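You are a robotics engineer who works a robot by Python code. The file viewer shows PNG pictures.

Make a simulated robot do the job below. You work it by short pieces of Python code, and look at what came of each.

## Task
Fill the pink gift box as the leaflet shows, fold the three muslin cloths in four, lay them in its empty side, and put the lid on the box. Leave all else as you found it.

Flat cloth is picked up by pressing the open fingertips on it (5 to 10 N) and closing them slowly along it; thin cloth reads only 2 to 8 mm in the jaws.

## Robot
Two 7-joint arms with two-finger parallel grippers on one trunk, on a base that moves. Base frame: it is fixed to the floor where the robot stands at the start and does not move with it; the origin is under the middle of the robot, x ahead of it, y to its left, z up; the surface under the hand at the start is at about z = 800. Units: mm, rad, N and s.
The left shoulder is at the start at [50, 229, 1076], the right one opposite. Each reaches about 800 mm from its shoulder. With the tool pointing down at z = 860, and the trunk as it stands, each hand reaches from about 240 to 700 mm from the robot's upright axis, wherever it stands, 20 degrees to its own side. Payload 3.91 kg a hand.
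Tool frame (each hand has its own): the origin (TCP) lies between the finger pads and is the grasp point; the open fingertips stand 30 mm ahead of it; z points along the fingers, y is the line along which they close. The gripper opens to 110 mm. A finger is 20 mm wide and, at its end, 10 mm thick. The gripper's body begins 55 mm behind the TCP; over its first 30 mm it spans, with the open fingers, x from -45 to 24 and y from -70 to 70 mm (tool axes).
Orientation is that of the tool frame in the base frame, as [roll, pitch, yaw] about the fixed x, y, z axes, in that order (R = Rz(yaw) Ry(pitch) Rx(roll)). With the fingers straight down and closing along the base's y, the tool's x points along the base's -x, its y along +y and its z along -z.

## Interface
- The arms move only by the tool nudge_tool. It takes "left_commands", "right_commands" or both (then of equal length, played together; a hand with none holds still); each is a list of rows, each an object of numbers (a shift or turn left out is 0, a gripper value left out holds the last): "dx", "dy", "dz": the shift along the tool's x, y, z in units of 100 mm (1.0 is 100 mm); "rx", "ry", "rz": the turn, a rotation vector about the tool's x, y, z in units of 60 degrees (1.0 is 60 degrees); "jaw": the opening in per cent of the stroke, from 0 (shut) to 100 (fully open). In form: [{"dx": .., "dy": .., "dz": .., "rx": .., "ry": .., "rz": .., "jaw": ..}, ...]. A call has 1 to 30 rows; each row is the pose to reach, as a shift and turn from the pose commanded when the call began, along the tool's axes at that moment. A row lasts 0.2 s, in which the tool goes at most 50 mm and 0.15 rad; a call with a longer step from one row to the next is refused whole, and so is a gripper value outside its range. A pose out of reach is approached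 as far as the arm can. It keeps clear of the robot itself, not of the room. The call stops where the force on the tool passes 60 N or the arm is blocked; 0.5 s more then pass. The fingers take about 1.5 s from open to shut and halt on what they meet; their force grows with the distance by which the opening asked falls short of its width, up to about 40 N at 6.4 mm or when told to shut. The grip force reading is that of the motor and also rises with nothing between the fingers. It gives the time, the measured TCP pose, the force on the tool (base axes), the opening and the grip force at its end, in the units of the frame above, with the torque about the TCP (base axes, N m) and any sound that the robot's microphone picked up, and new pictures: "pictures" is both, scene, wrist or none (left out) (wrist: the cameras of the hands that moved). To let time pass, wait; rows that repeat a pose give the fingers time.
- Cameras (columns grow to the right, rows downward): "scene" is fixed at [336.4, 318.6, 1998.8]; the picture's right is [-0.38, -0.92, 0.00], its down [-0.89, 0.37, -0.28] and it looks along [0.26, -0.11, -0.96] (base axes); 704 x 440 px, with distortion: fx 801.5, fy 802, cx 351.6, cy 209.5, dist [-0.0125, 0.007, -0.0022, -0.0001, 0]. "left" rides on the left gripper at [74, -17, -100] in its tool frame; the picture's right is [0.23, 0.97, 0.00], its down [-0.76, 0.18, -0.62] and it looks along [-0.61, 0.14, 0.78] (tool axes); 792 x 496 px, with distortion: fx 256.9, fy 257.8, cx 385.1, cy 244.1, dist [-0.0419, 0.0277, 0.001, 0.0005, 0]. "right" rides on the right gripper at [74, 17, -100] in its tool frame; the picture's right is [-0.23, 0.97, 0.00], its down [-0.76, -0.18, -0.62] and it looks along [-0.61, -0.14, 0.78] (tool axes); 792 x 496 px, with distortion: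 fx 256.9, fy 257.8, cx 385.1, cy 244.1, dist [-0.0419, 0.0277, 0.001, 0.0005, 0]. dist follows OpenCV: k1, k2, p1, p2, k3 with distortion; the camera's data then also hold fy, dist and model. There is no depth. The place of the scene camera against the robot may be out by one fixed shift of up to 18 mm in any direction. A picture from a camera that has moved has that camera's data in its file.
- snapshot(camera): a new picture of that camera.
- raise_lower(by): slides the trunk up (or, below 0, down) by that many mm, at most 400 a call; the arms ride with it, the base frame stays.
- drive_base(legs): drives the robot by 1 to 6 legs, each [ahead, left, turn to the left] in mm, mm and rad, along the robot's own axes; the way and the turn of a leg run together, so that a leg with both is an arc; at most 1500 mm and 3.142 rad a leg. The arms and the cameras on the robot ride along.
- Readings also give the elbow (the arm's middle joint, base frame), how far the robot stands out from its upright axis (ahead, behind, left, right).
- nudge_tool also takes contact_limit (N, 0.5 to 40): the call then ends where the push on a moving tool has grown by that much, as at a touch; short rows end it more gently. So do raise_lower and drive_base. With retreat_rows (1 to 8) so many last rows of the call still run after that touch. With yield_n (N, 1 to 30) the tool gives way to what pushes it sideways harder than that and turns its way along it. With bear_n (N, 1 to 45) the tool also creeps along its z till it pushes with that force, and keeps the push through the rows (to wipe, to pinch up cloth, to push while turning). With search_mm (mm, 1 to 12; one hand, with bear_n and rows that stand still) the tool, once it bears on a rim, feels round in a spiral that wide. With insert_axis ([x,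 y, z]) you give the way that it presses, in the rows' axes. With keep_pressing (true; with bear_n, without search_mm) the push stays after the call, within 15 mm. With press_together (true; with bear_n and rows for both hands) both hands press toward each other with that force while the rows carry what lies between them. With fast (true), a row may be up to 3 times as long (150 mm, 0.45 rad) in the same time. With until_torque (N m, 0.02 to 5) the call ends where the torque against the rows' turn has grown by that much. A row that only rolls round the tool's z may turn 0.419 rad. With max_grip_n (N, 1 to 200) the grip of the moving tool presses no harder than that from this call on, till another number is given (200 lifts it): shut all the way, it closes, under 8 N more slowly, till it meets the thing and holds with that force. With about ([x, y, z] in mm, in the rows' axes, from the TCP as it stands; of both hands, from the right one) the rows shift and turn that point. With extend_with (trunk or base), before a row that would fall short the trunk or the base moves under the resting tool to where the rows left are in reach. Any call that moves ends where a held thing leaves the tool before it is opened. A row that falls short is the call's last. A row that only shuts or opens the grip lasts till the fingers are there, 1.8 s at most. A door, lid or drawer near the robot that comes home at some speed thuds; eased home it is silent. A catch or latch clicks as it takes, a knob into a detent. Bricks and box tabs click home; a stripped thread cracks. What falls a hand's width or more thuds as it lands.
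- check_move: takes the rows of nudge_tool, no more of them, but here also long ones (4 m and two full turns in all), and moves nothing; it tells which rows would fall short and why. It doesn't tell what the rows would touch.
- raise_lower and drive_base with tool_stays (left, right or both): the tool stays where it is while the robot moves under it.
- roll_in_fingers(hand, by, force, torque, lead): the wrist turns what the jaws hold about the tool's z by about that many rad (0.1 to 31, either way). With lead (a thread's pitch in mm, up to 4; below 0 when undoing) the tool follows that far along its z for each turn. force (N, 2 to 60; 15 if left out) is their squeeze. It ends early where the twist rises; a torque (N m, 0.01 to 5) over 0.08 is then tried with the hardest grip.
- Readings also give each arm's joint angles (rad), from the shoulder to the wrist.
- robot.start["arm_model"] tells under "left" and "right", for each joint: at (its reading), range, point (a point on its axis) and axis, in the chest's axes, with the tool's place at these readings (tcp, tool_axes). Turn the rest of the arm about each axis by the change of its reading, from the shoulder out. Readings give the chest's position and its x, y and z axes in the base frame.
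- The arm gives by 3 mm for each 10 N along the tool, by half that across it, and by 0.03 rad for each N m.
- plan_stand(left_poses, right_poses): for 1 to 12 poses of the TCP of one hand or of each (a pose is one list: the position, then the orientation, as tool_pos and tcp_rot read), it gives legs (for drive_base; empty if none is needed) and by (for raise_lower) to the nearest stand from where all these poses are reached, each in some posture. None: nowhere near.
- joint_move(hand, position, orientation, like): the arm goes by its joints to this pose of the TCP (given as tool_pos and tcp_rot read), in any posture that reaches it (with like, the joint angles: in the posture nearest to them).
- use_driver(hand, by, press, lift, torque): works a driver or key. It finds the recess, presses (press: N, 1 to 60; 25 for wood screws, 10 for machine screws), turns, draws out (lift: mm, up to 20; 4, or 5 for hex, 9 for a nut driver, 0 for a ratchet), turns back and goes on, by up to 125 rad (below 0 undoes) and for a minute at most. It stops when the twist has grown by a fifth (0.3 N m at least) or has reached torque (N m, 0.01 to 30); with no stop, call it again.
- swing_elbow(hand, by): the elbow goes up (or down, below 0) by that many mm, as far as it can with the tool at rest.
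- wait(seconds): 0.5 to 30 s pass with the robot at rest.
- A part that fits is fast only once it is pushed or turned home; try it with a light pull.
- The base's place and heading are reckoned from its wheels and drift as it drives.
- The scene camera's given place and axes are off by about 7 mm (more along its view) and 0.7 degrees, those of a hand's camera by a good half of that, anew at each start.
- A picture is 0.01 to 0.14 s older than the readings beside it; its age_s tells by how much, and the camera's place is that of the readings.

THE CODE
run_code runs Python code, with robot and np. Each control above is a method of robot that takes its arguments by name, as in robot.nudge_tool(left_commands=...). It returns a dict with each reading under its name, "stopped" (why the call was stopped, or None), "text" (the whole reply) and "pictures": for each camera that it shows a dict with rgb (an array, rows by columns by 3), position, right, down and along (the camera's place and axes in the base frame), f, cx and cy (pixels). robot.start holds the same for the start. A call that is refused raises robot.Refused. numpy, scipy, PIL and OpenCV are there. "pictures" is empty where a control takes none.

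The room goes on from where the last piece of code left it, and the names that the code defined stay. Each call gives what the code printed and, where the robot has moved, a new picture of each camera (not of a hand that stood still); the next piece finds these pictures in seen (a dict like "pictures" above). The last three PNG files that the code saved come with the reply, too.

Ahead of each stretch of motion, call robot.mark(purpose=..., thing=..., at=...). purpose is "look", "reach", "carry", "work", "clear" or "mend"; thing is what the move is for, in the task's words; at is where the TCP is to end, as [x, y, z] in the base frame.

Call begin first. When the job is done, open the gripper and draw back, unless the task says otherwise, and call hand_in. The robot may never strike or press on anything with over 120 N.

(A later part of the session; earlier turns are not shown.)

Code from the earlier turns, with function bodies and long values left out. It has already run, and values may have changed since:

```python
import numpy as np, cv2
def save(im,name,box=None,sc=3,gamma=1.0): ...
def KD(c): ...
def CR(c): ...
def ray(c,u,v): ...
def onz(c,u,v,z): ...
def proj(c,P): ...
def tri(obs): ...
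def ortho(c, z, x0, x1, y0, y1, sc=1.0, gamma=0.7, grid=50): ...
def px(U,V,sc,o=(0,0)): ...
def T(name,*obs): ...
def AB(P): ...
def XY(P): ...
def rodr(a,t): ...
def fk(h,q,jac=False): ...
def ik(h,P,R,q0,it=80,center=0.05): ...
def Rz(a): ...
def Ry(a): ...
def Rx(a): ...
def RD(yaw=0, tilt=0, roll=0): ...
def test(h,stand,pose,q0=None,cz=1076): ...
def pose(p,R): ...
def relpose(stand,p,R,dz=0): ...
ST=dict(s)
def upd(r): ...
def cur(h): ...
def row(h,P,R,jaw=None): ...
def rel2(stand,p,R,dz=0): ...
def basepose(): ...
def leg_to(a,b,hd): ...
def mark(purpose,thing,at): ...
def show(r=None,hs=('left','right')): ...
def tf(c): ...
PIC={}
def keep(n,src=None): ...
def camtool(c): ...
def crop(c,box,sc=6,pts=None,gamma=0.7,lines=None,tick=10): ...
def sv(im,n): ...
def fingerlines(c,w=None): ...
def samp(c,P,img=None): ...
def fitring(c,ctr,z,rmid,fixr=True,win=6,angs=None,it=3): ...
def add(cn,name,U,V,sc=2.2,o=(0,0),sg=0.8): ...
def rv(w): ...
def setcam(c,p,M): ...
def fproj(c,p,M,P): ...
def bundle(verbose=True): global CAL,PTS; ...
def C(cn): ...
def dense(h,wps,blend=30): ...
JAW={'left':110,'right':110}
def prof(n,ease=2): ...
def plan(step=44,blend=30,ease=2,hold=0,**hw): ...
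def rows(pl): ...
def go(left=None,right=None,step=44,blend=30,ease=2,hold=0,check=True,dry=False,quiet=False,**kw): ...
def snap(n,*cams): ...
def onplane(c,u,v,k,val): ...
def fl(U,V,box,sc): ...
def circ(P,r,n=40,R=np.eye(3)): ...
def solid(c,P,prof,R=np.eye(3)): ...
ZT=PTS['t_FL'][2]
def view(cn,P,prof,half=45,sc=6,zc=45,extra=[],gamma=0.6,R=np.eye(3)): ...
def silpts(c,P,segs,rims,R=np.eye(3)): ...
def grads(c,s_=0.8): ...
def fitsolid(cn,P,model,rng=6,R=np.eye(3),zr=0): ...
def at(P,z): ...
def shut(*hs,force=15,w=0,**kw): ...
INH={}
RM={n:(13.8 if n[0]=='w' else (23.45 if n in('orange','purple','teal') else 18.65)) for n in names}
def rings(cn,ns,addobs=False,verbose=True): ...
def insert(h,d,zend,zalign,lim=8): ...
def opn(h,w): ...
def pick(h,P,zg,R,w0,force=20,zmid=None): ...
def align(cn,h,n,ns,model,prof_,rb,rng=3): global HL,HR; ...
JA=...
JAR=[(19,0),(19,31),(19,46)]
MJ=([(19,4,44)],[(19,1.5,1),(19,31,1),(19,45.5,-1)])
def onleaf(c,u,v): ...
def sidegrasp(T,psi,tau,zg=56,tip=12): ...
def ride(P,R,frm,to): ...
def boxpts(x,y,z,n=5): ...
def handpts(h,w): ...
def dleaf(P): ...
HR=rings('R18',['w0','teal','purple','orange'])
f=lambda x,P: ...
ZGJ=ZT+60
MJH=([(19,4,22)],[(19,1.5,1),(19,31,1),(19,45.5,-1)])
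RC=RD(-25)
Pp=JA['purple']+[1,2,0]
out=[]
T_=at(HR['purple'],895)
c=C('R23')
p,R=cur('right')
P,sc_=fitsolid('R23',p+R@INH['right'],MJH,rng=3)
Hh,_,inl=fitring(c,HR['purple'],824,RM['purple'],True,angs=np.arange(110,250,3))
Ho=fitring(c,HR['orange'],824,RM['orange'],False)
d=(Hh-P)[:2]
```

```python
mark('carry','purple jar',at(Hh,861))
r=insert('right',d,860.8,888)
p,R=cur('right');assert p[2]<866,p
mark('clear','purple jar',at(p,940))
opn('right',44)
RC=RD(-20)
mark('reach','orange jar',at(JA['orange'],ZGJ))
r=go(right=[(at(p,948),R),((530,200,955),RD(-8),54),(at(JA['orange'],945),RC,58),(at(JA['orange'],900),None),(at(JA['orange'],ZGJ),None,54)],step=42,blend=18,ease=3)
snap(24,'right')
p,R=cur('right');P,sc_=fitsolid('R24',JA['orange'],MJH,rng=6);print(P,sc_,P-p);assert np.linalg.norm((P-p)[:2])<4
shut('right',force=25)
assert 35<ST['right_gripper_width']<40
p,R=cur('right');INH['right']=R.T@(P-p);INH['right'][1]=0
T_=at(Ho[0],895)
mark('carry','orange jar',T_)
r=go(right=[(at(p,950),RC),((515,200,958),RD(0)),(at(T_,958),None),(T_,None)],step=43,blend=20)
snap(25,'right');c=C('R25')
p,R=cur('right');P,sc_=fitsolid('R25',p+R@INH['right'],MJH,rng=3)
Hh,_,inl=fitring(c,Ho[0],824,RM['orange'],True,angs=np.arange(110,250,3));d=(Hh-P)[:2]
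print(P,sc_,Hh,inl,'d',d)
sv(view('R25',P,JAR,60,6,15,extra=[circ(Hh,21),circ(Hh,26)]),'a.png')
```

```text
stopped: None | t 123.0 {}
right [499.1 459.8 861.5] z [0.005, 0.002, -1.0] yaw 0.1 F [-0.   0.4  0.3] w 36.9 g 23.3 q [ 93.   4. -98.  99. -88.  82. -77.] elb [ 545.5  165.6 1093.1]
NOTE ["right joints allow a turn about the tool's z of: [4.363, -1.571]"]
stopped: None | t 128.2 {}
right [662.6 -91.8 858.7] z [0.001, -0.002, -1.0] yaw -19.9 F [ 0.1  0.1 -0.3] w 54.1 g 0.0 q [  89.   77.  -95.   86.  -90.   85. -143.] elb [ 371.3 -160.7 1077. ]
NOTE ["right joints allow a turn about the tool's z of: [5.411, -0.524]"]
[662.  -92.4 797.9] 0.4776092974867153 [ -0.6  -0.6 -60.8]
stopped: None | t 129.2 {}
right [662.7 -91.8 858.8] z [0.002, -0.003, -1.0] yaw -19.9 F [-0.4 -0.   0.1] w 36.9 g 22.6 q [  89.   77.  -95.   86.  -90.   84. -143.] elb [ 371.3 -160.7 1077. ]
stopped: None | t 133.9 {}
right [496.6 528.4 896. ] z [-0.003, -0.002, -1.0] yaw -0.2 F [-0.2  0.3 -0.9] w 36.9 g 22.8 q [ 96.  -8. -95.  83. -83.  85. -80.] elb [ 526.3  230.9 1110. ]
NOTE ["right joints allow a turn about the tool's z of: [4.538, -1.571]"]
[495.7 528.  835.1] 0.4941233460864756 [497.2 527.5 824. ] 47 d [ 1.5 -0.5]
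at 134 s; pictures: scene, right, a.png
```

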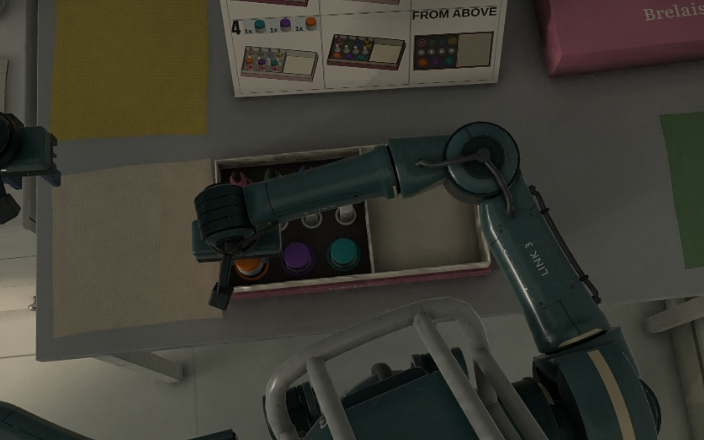

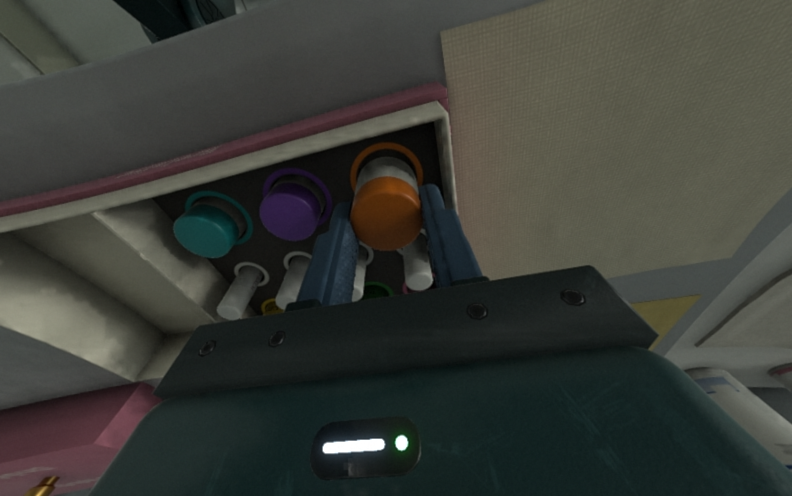

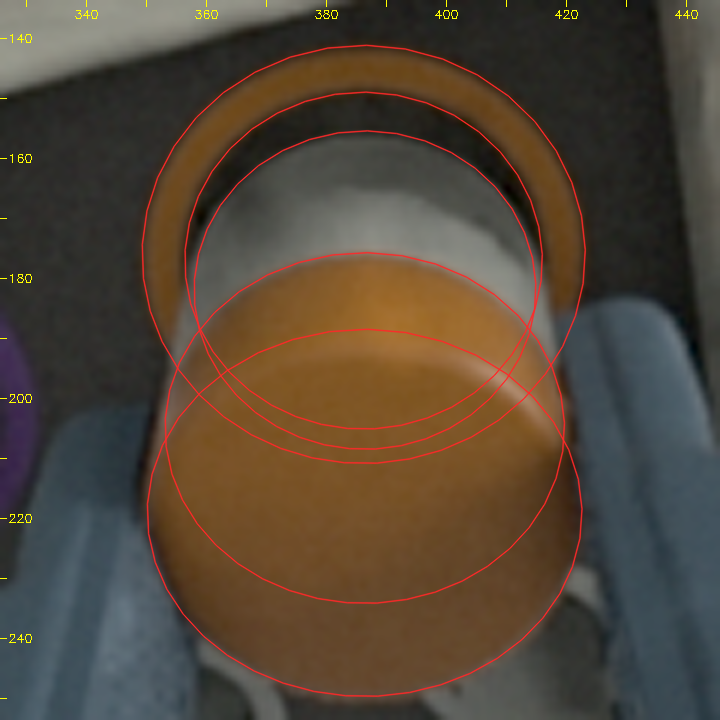

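```python
mark('carry','orange jar',at(Hh,862))
r=insert('right',d,862,890)
p,R=cur('right');assert p[2]<867,p
mark('clear','orange jar',(510,470,1000))
opn('right',44)
r=go(right=[(at(p,940),R),((510,470,1000),RD(0))],step=36,blend=16)
snap(26,'right','scene','left')
sv(ortho(C('S26'),ZT,370,1080,520,900,2.2,grid=50),'a.png')
sv(ortho(C('R26'),ZT,370,780,500,900,2.5,grid=50),'b.png')
sv(crop(PIC['R26'],(220,0,600,260),4,tick=0)[::-1,::-1].copy(),'c.png')
```

```text
stopped: None | t 135.7 {}
right [498.5 528.3 862.6] z [-0.003, -0.002, -1.0] yaw -0.3 F [ 0.1 -0.2 -0.3] w 36.9 g 23.2 q [ 94.  -9. -99.  82. -85.  81. -81.] elb [ 527.   232.3 1096.1]
NOTE ["right joints allow a turn about the tool's z of: [4.538, -1.571]"]
stopped: None | t 138.0 {}
right [ 509.5  468.7 1000.2] z [0.0, 0.009, -1.0] yaw -0.2 F [ 0.1 -0.1 -0.1] w 43.9 g 0.2 q [106.   3. -86.  92. -74.  93. -82.] elb [ 532.   168.1 1164.1]
NOTE ["right joints allow a turn about the tool's z of: [5.061, -1.571]"]
at 138 s; pictures: scene, right, a.png, b.png, c.png
```

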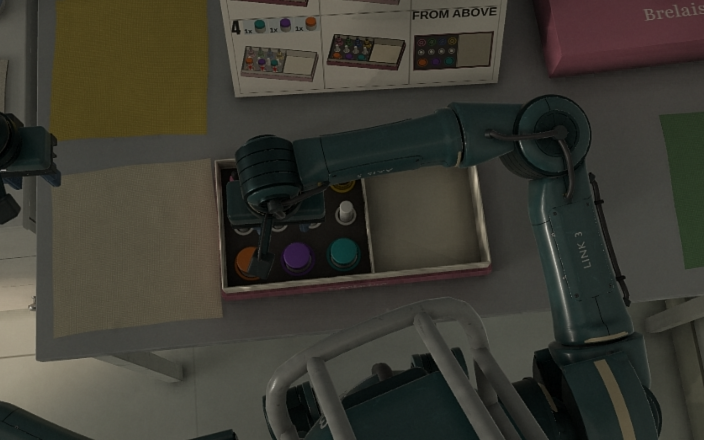

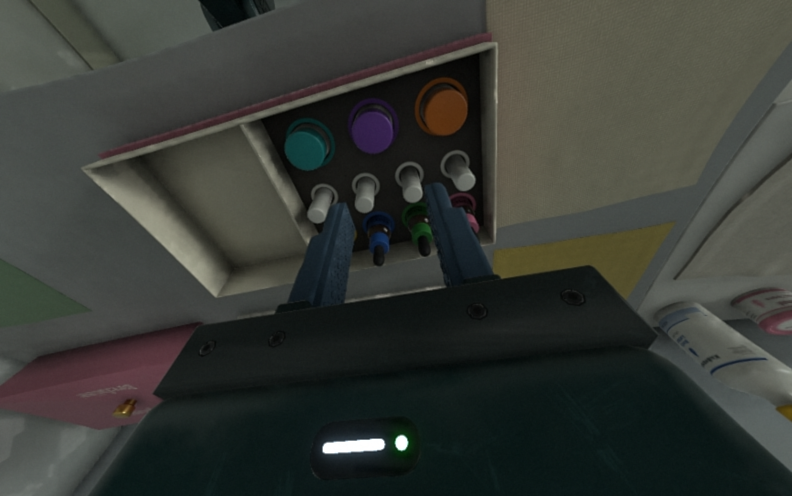

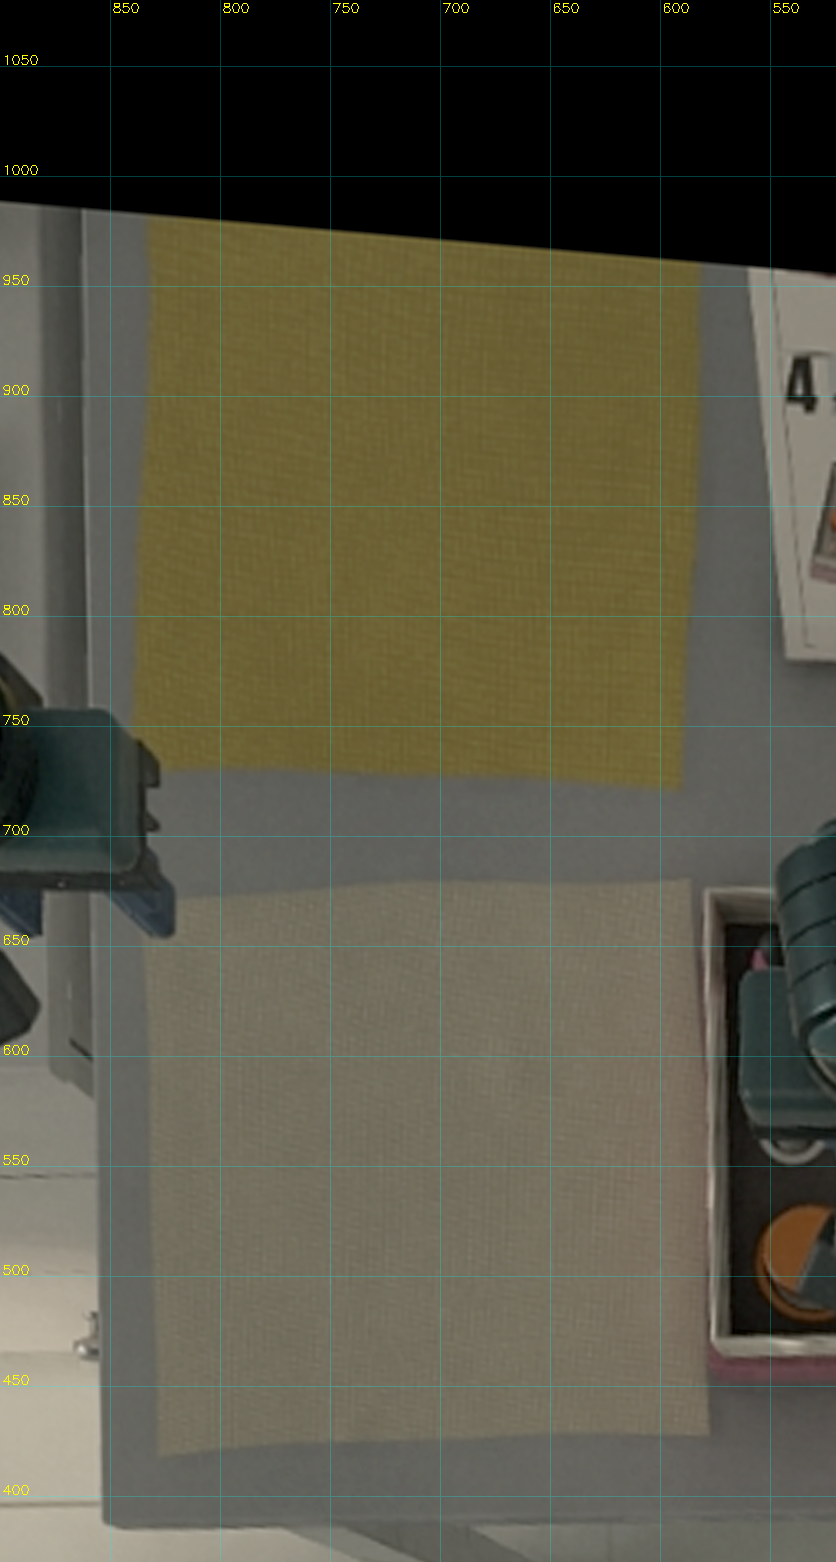

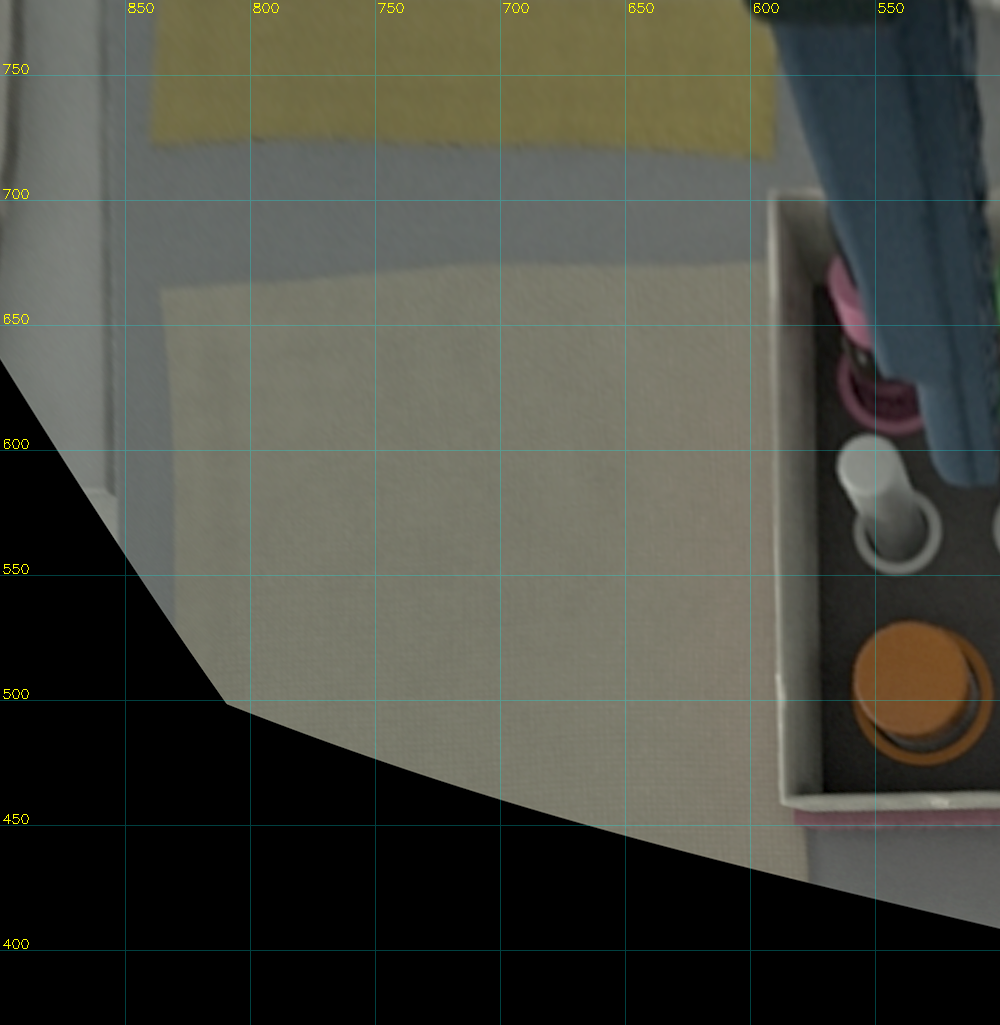

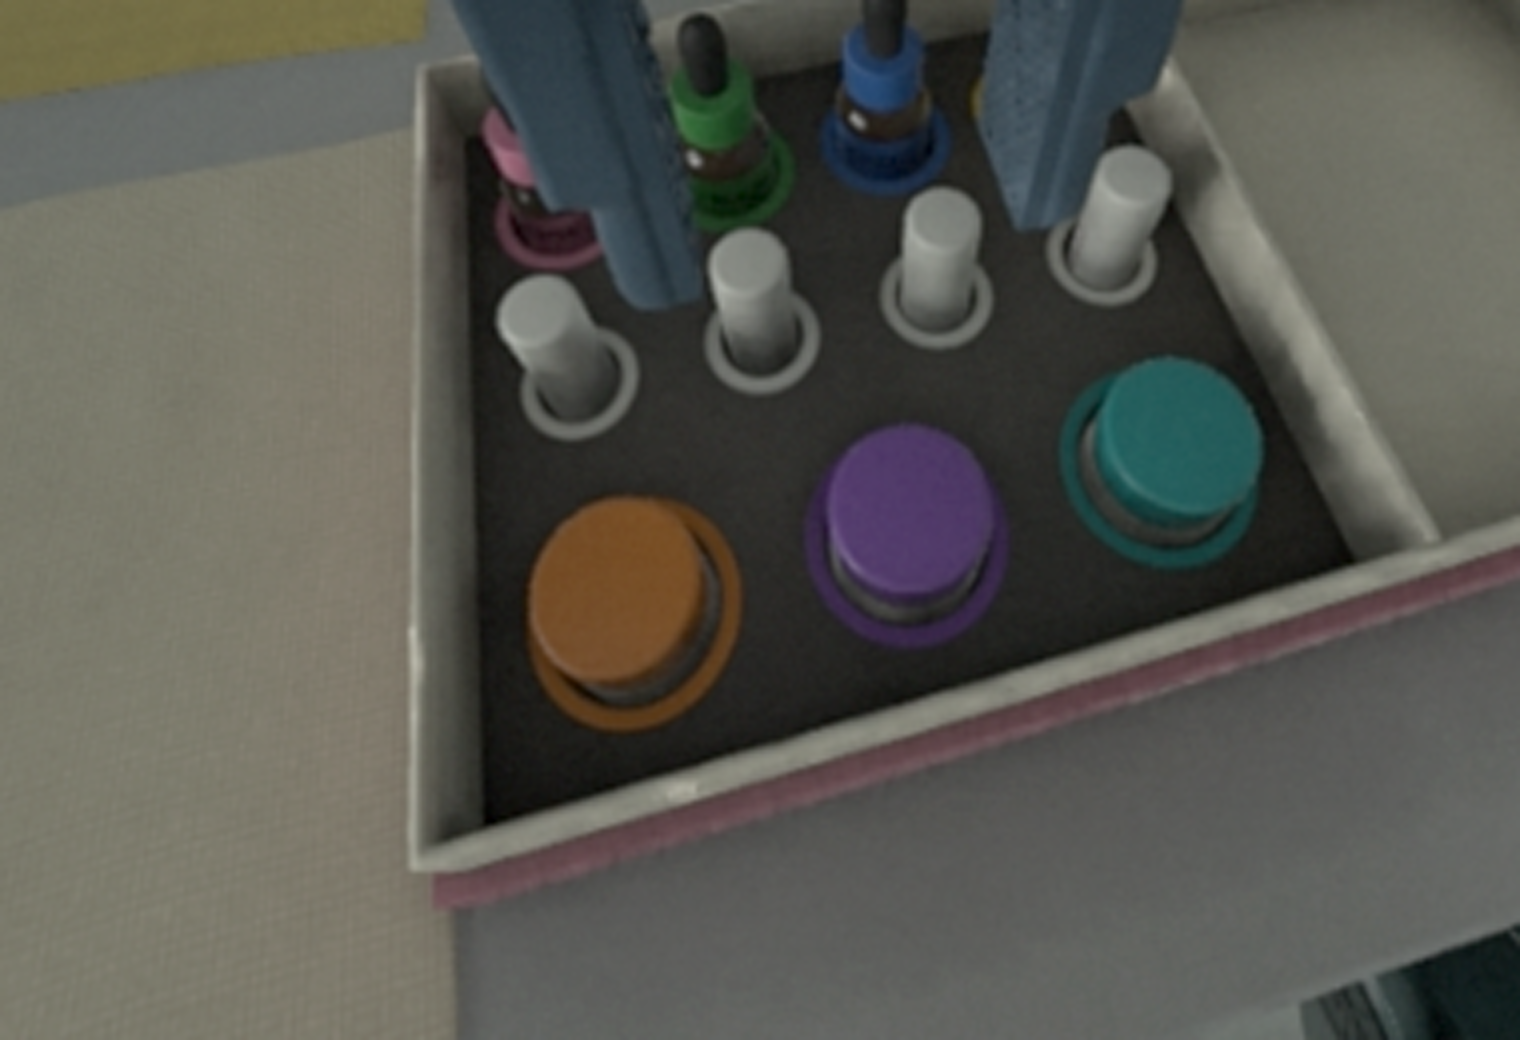

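```python
st4=(135,690,0)
qr=np.array(ST['right_joint angles']);ql=np.array(ST['left_joint angles'])
for h,q0,lst in(('right',qr,[((552,618,830),RD(-90)),((552,618,960),RD(-90)),((440,618,830),RD(-90)),((660,618,830),RD(-90)),((500,708,830),RD(0)),((605,708,830),RD(0)),((605,708,1030),RD(0)),((630,268,835),RD(-90)),((480,268,960),RD(-90)),((557,222,835),RD(0)),((745,640,826),RD(0,20))]),
                ('left',ql,[((545,797,830),RD(-90)),((545,797,830),RD(90)),((440,797,830),RD(-90)),((660,797,830),RD(-90)),((660,797,830),RD(90)),((745,790,826),RD(0,20))])):
    for P,R in lst:
        q,e,er,pts=test(h,st4,(P,R),q0);print(h,P,round(e),round(er,2),'d',round(np.linalg.norm(pts[5]-pts[1])),np.round(q*57.3),pts[3])
```

```text
right (552, 618, 830) 0 0.0 d 403 [  92.   27. -103.  105.  -91.   78.  -12.] [ 469.2  336.  1083.4]
right (552, 618, 960) 0 0.0 d 406 [ 110.   28. -100.  104.  -73.   86.  -15.] [ 453.5  334.5 1167.6]
right (440, 618, 830) 0 0.0 d 305 [  94.   29. -106.  128.  -96.   77.    9.] [ 464.6  326.4 1089.3]
right (660, 618, 830) 0 0.0 d 503 [  90.   19. -101.   77.  -87.   80.  -32.] [ 484.7  379.6 1073.7]
right (500, 708, 830) 0 0.0 d 404 [  92.   12. -102.  105.  -91.   78.  -88.] [ 492.   414.  1082.1]
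right (605, 708, 830) 0 0.0 d 491 [  90.    9. -100.   81.  -89.   80. -108.] [ 494.3  433.2 1071.2]
right (605, 708, 1030) 0 0.0 d 508 [ 113.    8.  -96.   75.  -68.   94. -113.] [ 471.6  439.9 1193.7]
right (630, 268, 835) 0 0.0 d 488 [ 88.  63. -97.  82. -90.  82. -72.] [ 342.1  193.1 1068.2]
right (480, 268, 960) 0 0.0 d 360 [101.  89. -87. 115. -84. 103. -63.] [ 211.2  151.6 1082.2]
right (557, 222, 835) 0 0.0 d 445 [  84.   79.  -93.   94.  -92.   82. -164.] [ 265.7  161.2 1067.2]
right (745, 640, 826) 0 0.0 d 531 [  88.   12. -101.   67. -104.   68. -121.] [ 491.6  413.1 1062.6]
left (545, 797, 830) 0 0.0 d 384 [ 87.  35. -97. 110.  85. -83. -15.] [ 450.4 1079.7 1059.2]
left (545, 797, 830) 0 0.0 d 384 [ 86.  35. -95. 110.  84. -84. 165.] [ 449.7 1080.1 1054. ]
left (440, 797, 830) 0 0.0 d 288 [  87.   38. -100.  131.   81.  -83.    4.] [ 440.4 1095.1 1059.5]
left (660, 797, 830) 0 0.0 d 494 [ 86.  25. -94.  80.  87. -84. -35.] [ 474.  1030.8 1053.4]
left (660, 797, 830) 0 0.0 d 494 [ 86.  25. -95.  80.  88. -83. 145.] [ 474.2 1030.7 1055.8]
left (745, 790, 826) 0 0.0 d 516 [ 83.  21. -92.  72.  68. -72.  55.] [ 479.2 1011.3 1038. ]
at 138 s; pictures: none, as the robot has not moved
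```

```python
P,e=tri([(C('L1'),*px(975,520,2.2)),(C('L26'),504,153)]);print('towel corner on cabinet',P,e)
assert P[2]<890
mark('reach','beige muslin cloth',ride(*cur('right'),basepose(),st4)[0])
r=upd(robot.drive_base(legs=[leg_to(*st4)]));show(r);print(basepose())
```

```text
towel corner on cabinet [603.7 940.7 781.3] [0.8733556558378586, 0.8733556558377864]
stopped: None | t 141.5 {}
left [ 634.2 1075.8 1000.6] z [0.006, -0.005, -1.0] yaw -8.4 F [0.4 0.1 0.1] w 39.8 g 0.1 q [ 104.   56.  -90.   79.   96. -102.   15.] elb [ 356.7 1172.4 1123. ]
right [497.9 771.9 999.9] z [0.001, 0.007, -1.0] yaw -8.6 F [-0.5  0.1 -0.8] w 43.9 g 0.1 q [106.   3. -87.  91. -74.  94. -82.] elb [ 477.3  471.9 1164. ]
(np.float64(129.36394159973972), np.float64(696.4870570324903), np.float64(0.5729577951308206))
at 142 s; pictures: scene, right, left
```

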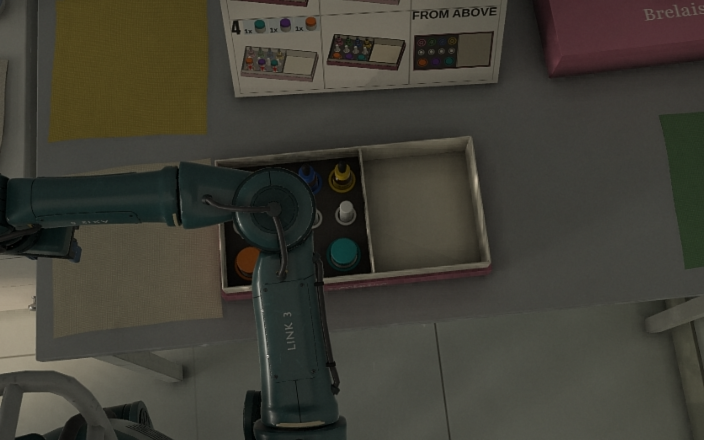

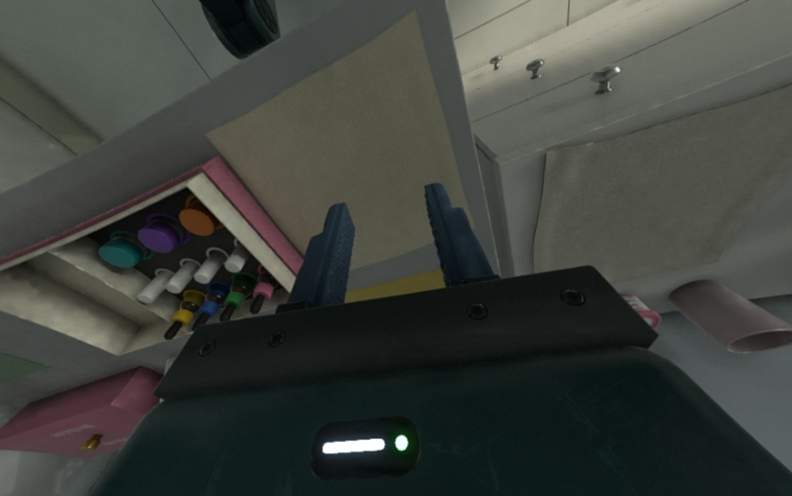

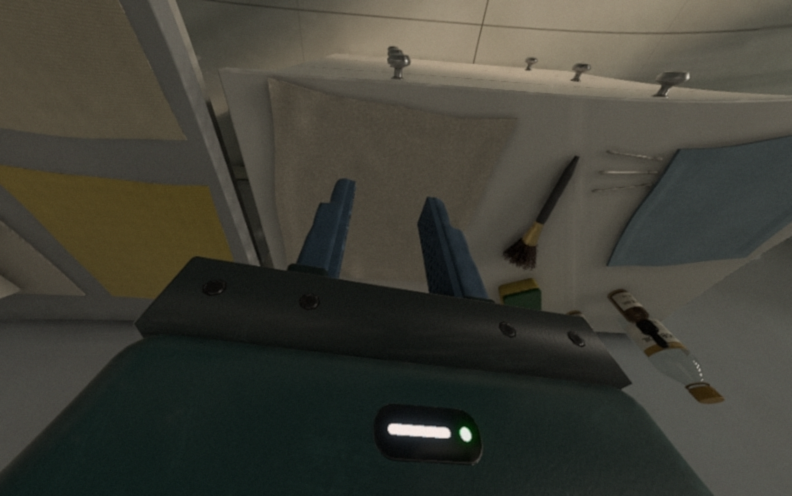

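```python
keep(27)
c=C('R27');print('R FR',onz(c,205.5,133.5,ZT+1.5),PTS['c_beigeFR'],'FL',onz(c,417,11,ZT+1.5),PTS['c_beigeFL'])
c=C('L27');print('L BL',onz(c,188,140,ZT-1),PTS['c_beigeBL'],'yFL',onz(c,208,187,ZT-1),PTS['c_yellowFL'])
sv(ortho(C('R27'),ZT+1.5,380,780,520,900,2.5,grid=20),'a.png')
```

```text
R FR [426.3 583.8 799.4] [427.4 578.1 798.9] FL [417.1 833.6 799.4] [418.3 827.  798.9]
L BL [670.  845.1 796.9] [669.5 837.3 798.9] yFL [729.8 847.1 796.9] [728.7 840.2 798.9]
at 142 s; pictures: a.png
```

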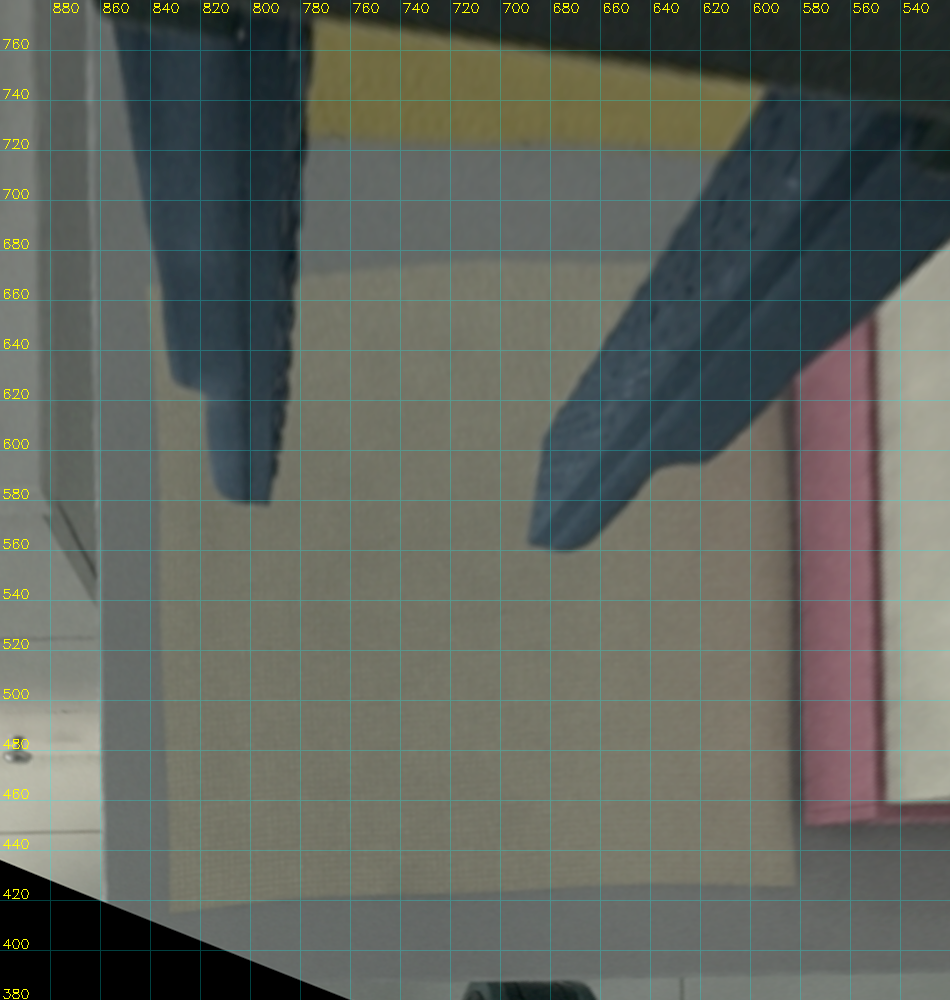

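```python
RF=RD(-88)
PR=np.array([551.5,624,0]);PL=np.array([546.5,802,0])
mark('reach','beige muslin cloth',at(PR,836))
r=go(right=[(at(PR+[0,10,0],905),RF,44),(at(PR,836),RF)],left=[(at(PL+[0,15,0],905),RF,44),(at(PL,835),RF)],step=40,blend=25,ease=3)
snap(28,'right','left')
sv(np.hstack([ortho(C('R28'),ZT+1.5,380,720,520,880,2.2,grid=20),ortho(C('L28'),ZT-1,380,720,520,880,2.2,grid=20)]),'a.png')
```

```text
stopped: None | t 145.3 {}
left [546.7 801.4 834.7] z [0.001, 0.005, -1.0] yaw -88.0 F [ 0.6  0.6 -0.2] w 42.9 g 0.1 q [ 87.  34. -96. 107.  85. -84. -14.] elb [ 443.1 1080.8 1059.1]
right [551.  623.3 836.1] z [-0.002, 0.002, -1.0] yaw -87.9 F [ 0.1  0.1 -0.1] w 43.9 g 0.0 q [  95.   27. -105.  104.  -89.   76.  -16.] elb [ 464.   343.9 1095. ]
NOTE ["left joints allow a turn about the tool's z of: [2.618, -3.316]", "right joints allow a turn about the tool's z of: [3.316, -2.618]"]
at 145 s; pictures: scene, right, left, a.png
```

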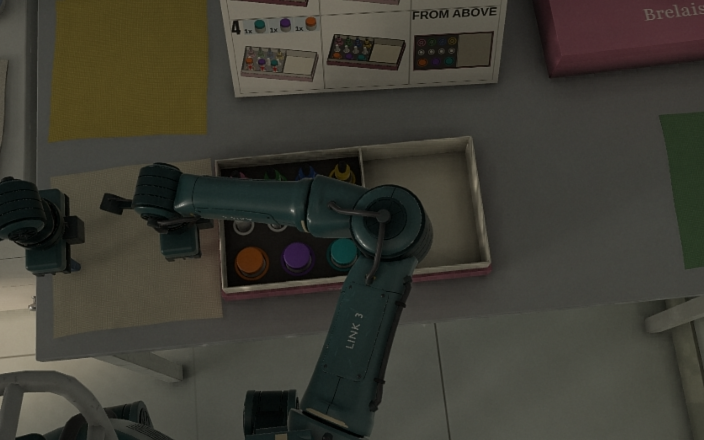

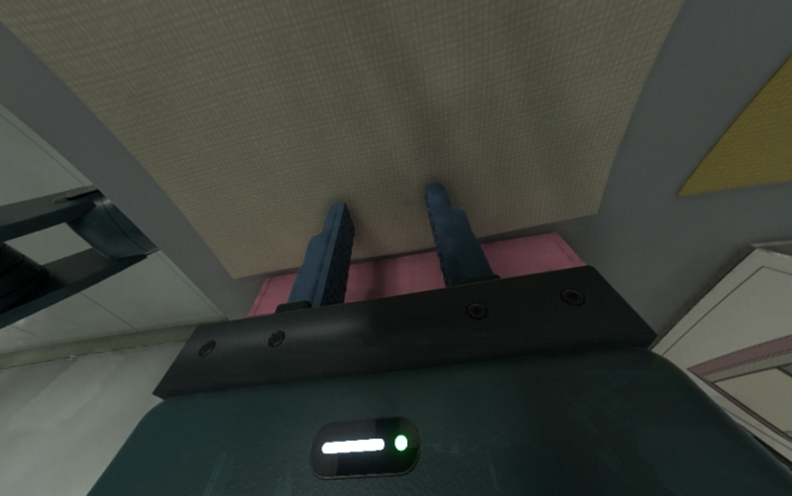

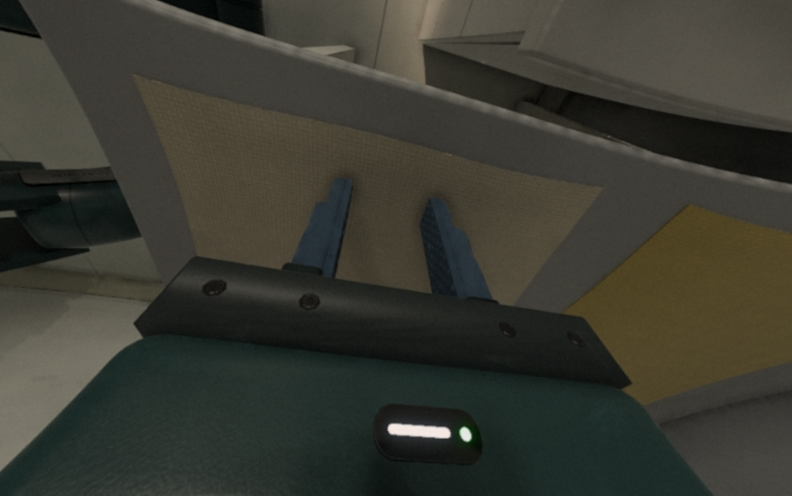

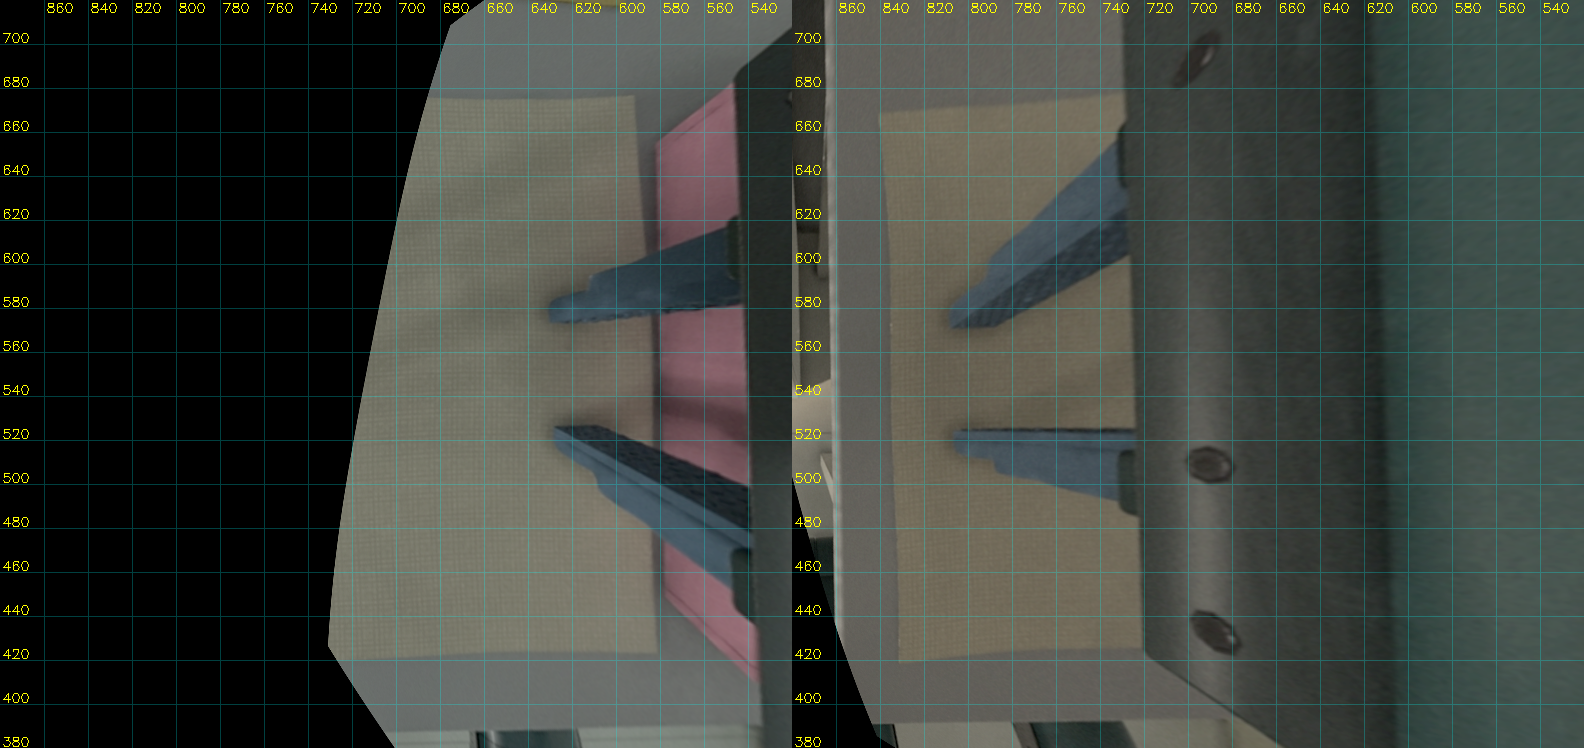

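```python
def pinch(hs,force=7,pre=5,dw=4.0):
    cm={}
    n=int(np.ceil(max(JAW[h] for h in hs)/dw))
    for h in hs:
        ws=np.linspace(JAW[h],0,n+1)[1:]
        cm[h+'_commands']=[dict(dz=0.0)]*pre+[dict(jaw=float(w/1.1)) for w in ws]
    r=upd(robot.nudge_tool(**cm,bear_n=force,max_grip_n=200))
    for h in hs:JAW[h]=0
    show(r,hs);print([l for l in r['text'].split('\n') if not any(l.startswith(k) for k in('t:','left_','right_','trunk travel','robot x','stands out','chest ','left j','right j'))]);return r
mark('work','beige muslin cloth',at(PR,828))
r=pinch(['left','right'])
```

```text
stopped: None | t 151.0 {}
left [546.2 801.5 829.1] z [0.006, -0.003, -1.0] yaw -87.8 F [0.7 0.4 6. ] w 1.8 g 39.8 q [ 86.  34. -96. 107.  84. -83. -14.] elb [ 442.  1081.4 1055. ]
right [551.6 624.  833.3] z [0.004, 0.002, -1.0] yaw -87.9 F [-0.9  0.6  6.1] w 1.8 g 40.4 q [  94.   27. -105.  104.  -89.   76.  -16.] elb [ 464.9  344.  1093. ]
[]
at 151 s; pictures: scene, right, left
```

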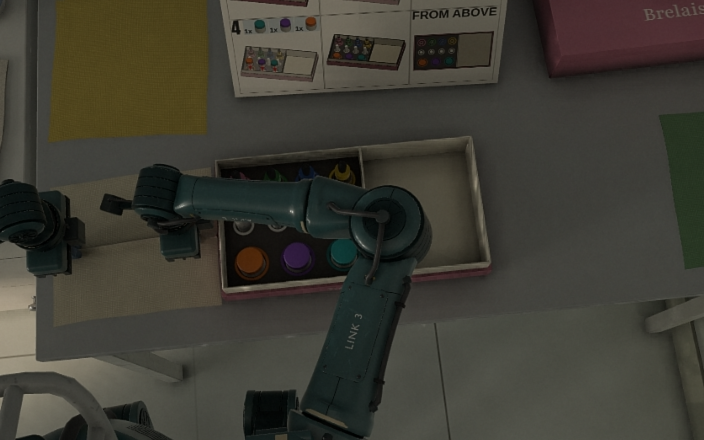

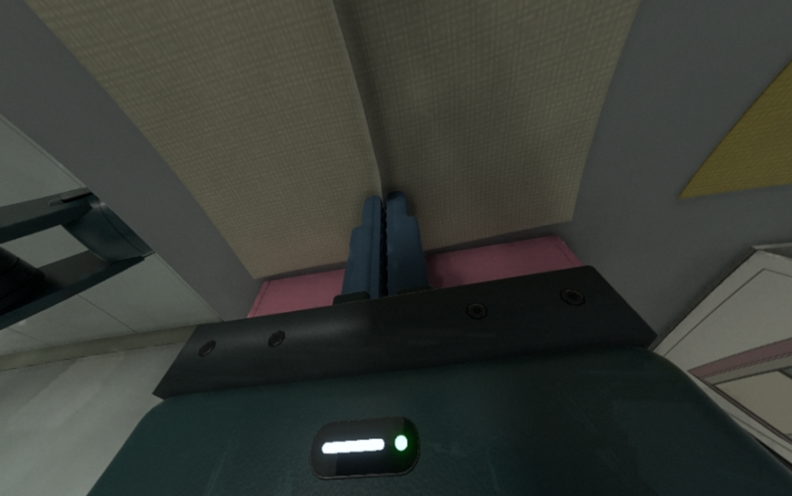

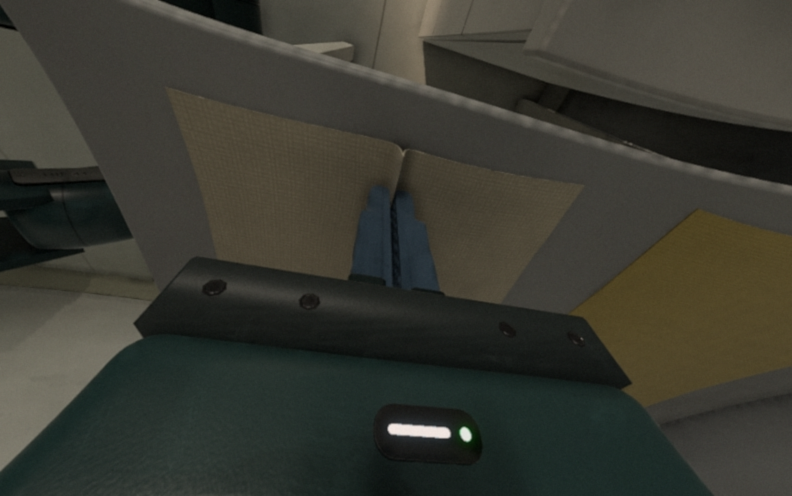

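```python
keep(29)
pl_,Rl=cur('left');pr_,Rr=cur('right');Z0={'left':pl_[2],'right':pr_[2]}
mark('work','beige muslin cloth',pr_+[0,6,122])
r=go(left=[(pl_+[0,6,122],RF)],right=[(pr_+[0,6,122],RF)],step=18,ease=2)
```

```text
stopped: None | t 153.2 {}
left [546.6 807.4 948.6] z [-0.004, 0.004, -1.0] yaw -88.2 F [ 0.5 -0.5 -0.4] w 1.8 g 39.7 q [ 97.  35. -87. 107.  98. -95. -16.] elb [ 438.5 1085.8 1109.9]
right [551.5 629.7 952.4] z [0.002, -0.002, -1.0] yaw -87.8 F [-0.1  0.2 -0.1] w 1.8 g 39.7 q [105.  27. -96. 103. -77.  88. -17.] elb [ 456.2  344.8 1148.1]
NOTE ["left joints allow a turn about the tool's z of: [2.618, -3.316]", "right joints allow a turn about the tool's z of: [3.84, -2.618]"]
at 153 s; pictures: scene, right, left
```

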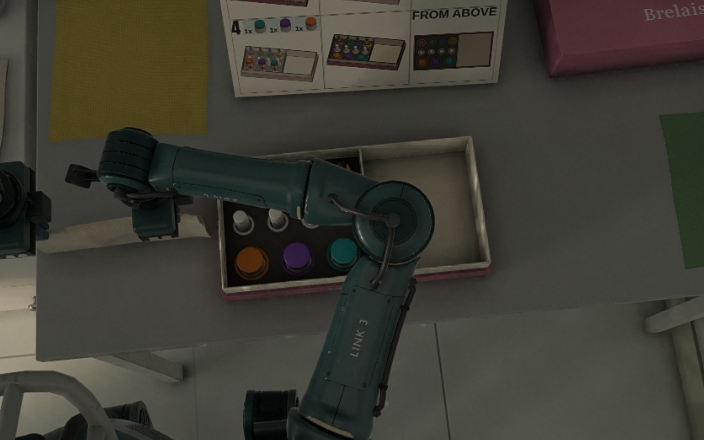

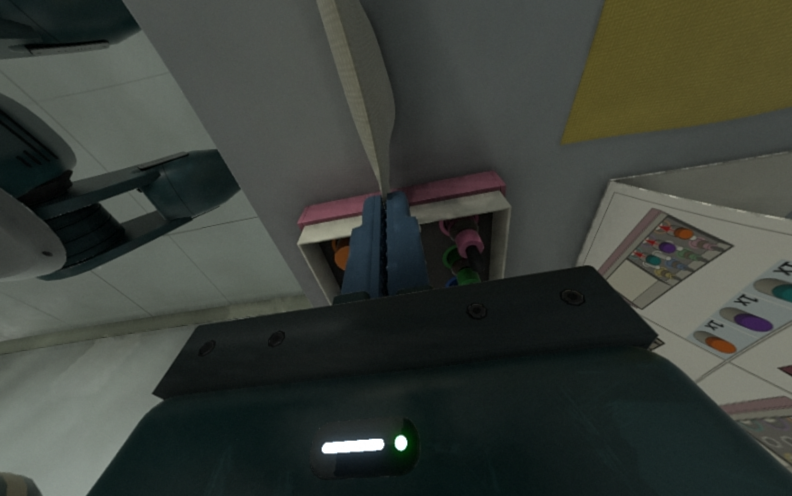

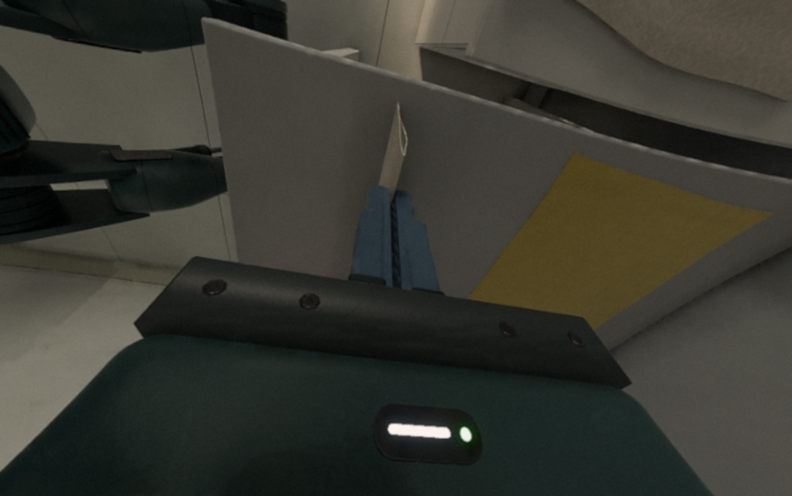

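```python
keep(30)
pl_,_=cur('left');pr_,_=cur('right')
def layw(p,z0,d): return [(p+np.r_[d*30,-22],RF),(at(p+np.r_[d*128,0],z0+7),RF)]
d=np.array([np.cos(np.radians(1)),np.sin(np.radians(1))])
mark('work','beige muslin cloth',at(pr_+[128,0,0],840))
r=go(left=layw(pl_,Z0['left'],d),right=layw(pr_,Z0['right'],d),step=16,blend=12,ease=2)
snap(31,'left','right')
pl_,_=cur('left');pr_,_=cur('right')
mark('clear','beige muslin cloth',pr_+[22,0,60])
r=upd(robot.nudge_tool(left_commands=[dict(jaw=18)],right_commands=[dict(jaw=18)]));JAW.update(left=19.8,right=19.8)
r=go(left=[(pl_+[20,0,8],RF),(pl_+[24,0,70],RF)],right=[(pr_+[20,0,8],RF),(pr_+[24,0,70],RF)],step=16,blend=8,ease=2)
```

```text
stopped: None | t 156.4 {}
left [675.1 809.8 834.9] z [-0.006, 0.002, -1.0] yaw -88.0 F [-0.  -0.3  0.2] w 1.8 g 40.0 q [ 86.  22. -93.  72.  88. -85. -38.] elb [ 467.8 1024.7 1055.2]
right [679.  631.4 838.9] z [-0.004, -0.0, -1.0] yaw -88.4 F [-0.5  0.5  0.4] w 1.8 g 39.6 q [  91.   15. -102.   67.  -84.   80.  -39.] elb [ 484.6  408.4 1079.9]
NOTE ["left joints allow a turn about the tool's z of: [2.269, -3.665]", "right joints allow a turn about the tool's z of: [3.665, -2.269]"]
stopped: None | t 159.3 {}
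left [698.7 810.  904.7] z [0.002, -0.007, -1.0] yaw -87.9 F [-0.  -0.2 -0.2] w 19.8 g 0.1 q [ 92.  19. -91.  65.  92. -91. -43.] elb [ 472.8 1011.5 1089.1]
right [703.3 631.6 909.2] z [-0.004, -0.0, -1.0] yaw -87.9 F [0.1 0.  0.1] w 19.8 g 0.2 q [ 97.  12. -99.  59. -80.  87. -45.] elb [ 484.5  426.1 1112. ]
NOTE ["left joints allow a turn about the tool's z of: [2.269, -3.665]", "right joints allow a turn about the tool's z of: [3.84, -2.094]"]
at 159 s; pictures: scene, right, left
```

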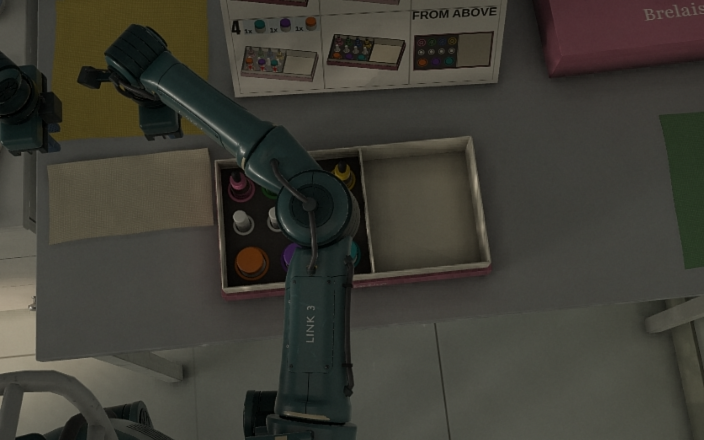

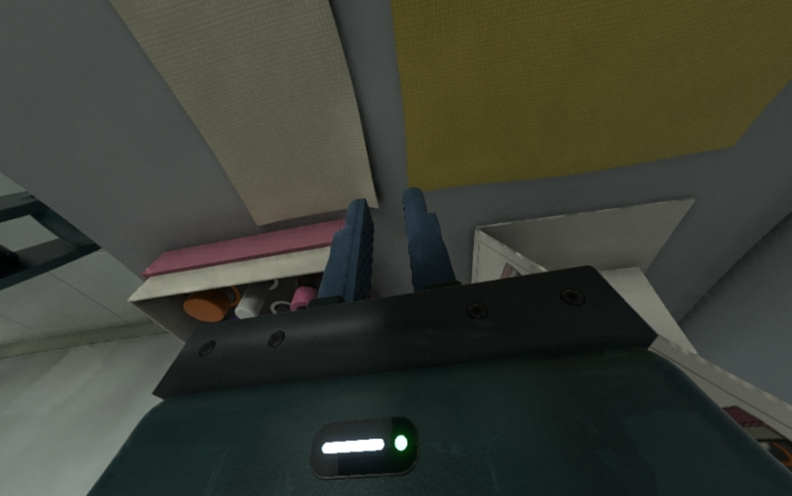

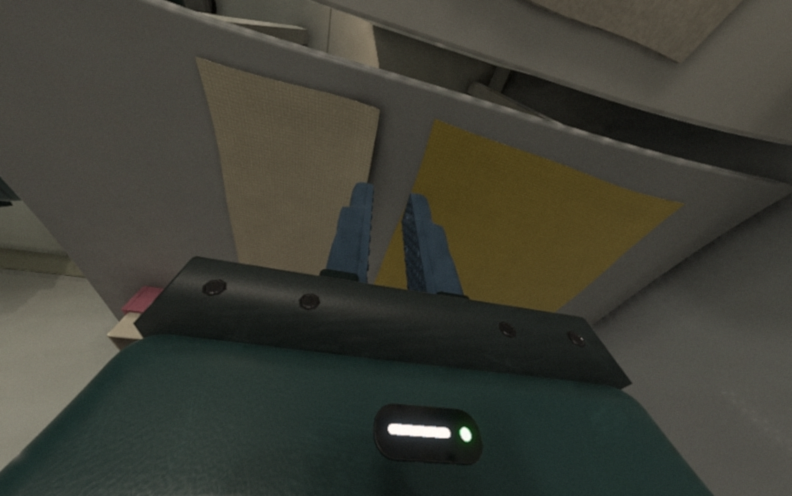

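```python
keep(32)
ZTR=802;ZTL=798
sv(np.vstack([ortho(C('S32'),ZT+1,530,740,560,880,4,grid=20),ortho(C('R32'),ZTR,530,740,560,880,4,grid=20)]),'a.png')
sv(ortho(C('L32'),ZTL,530,740,560,880,4,grid=20),'b.png')
sv(np.hstack([crop(PIC['L31'],(150,30,500,300),2.5),crop(PIC['R31'],(150,0,500,270),2.5)]),'c.png')
```

```text
at 159 s; pictures: a.png, b.png, c.png
```

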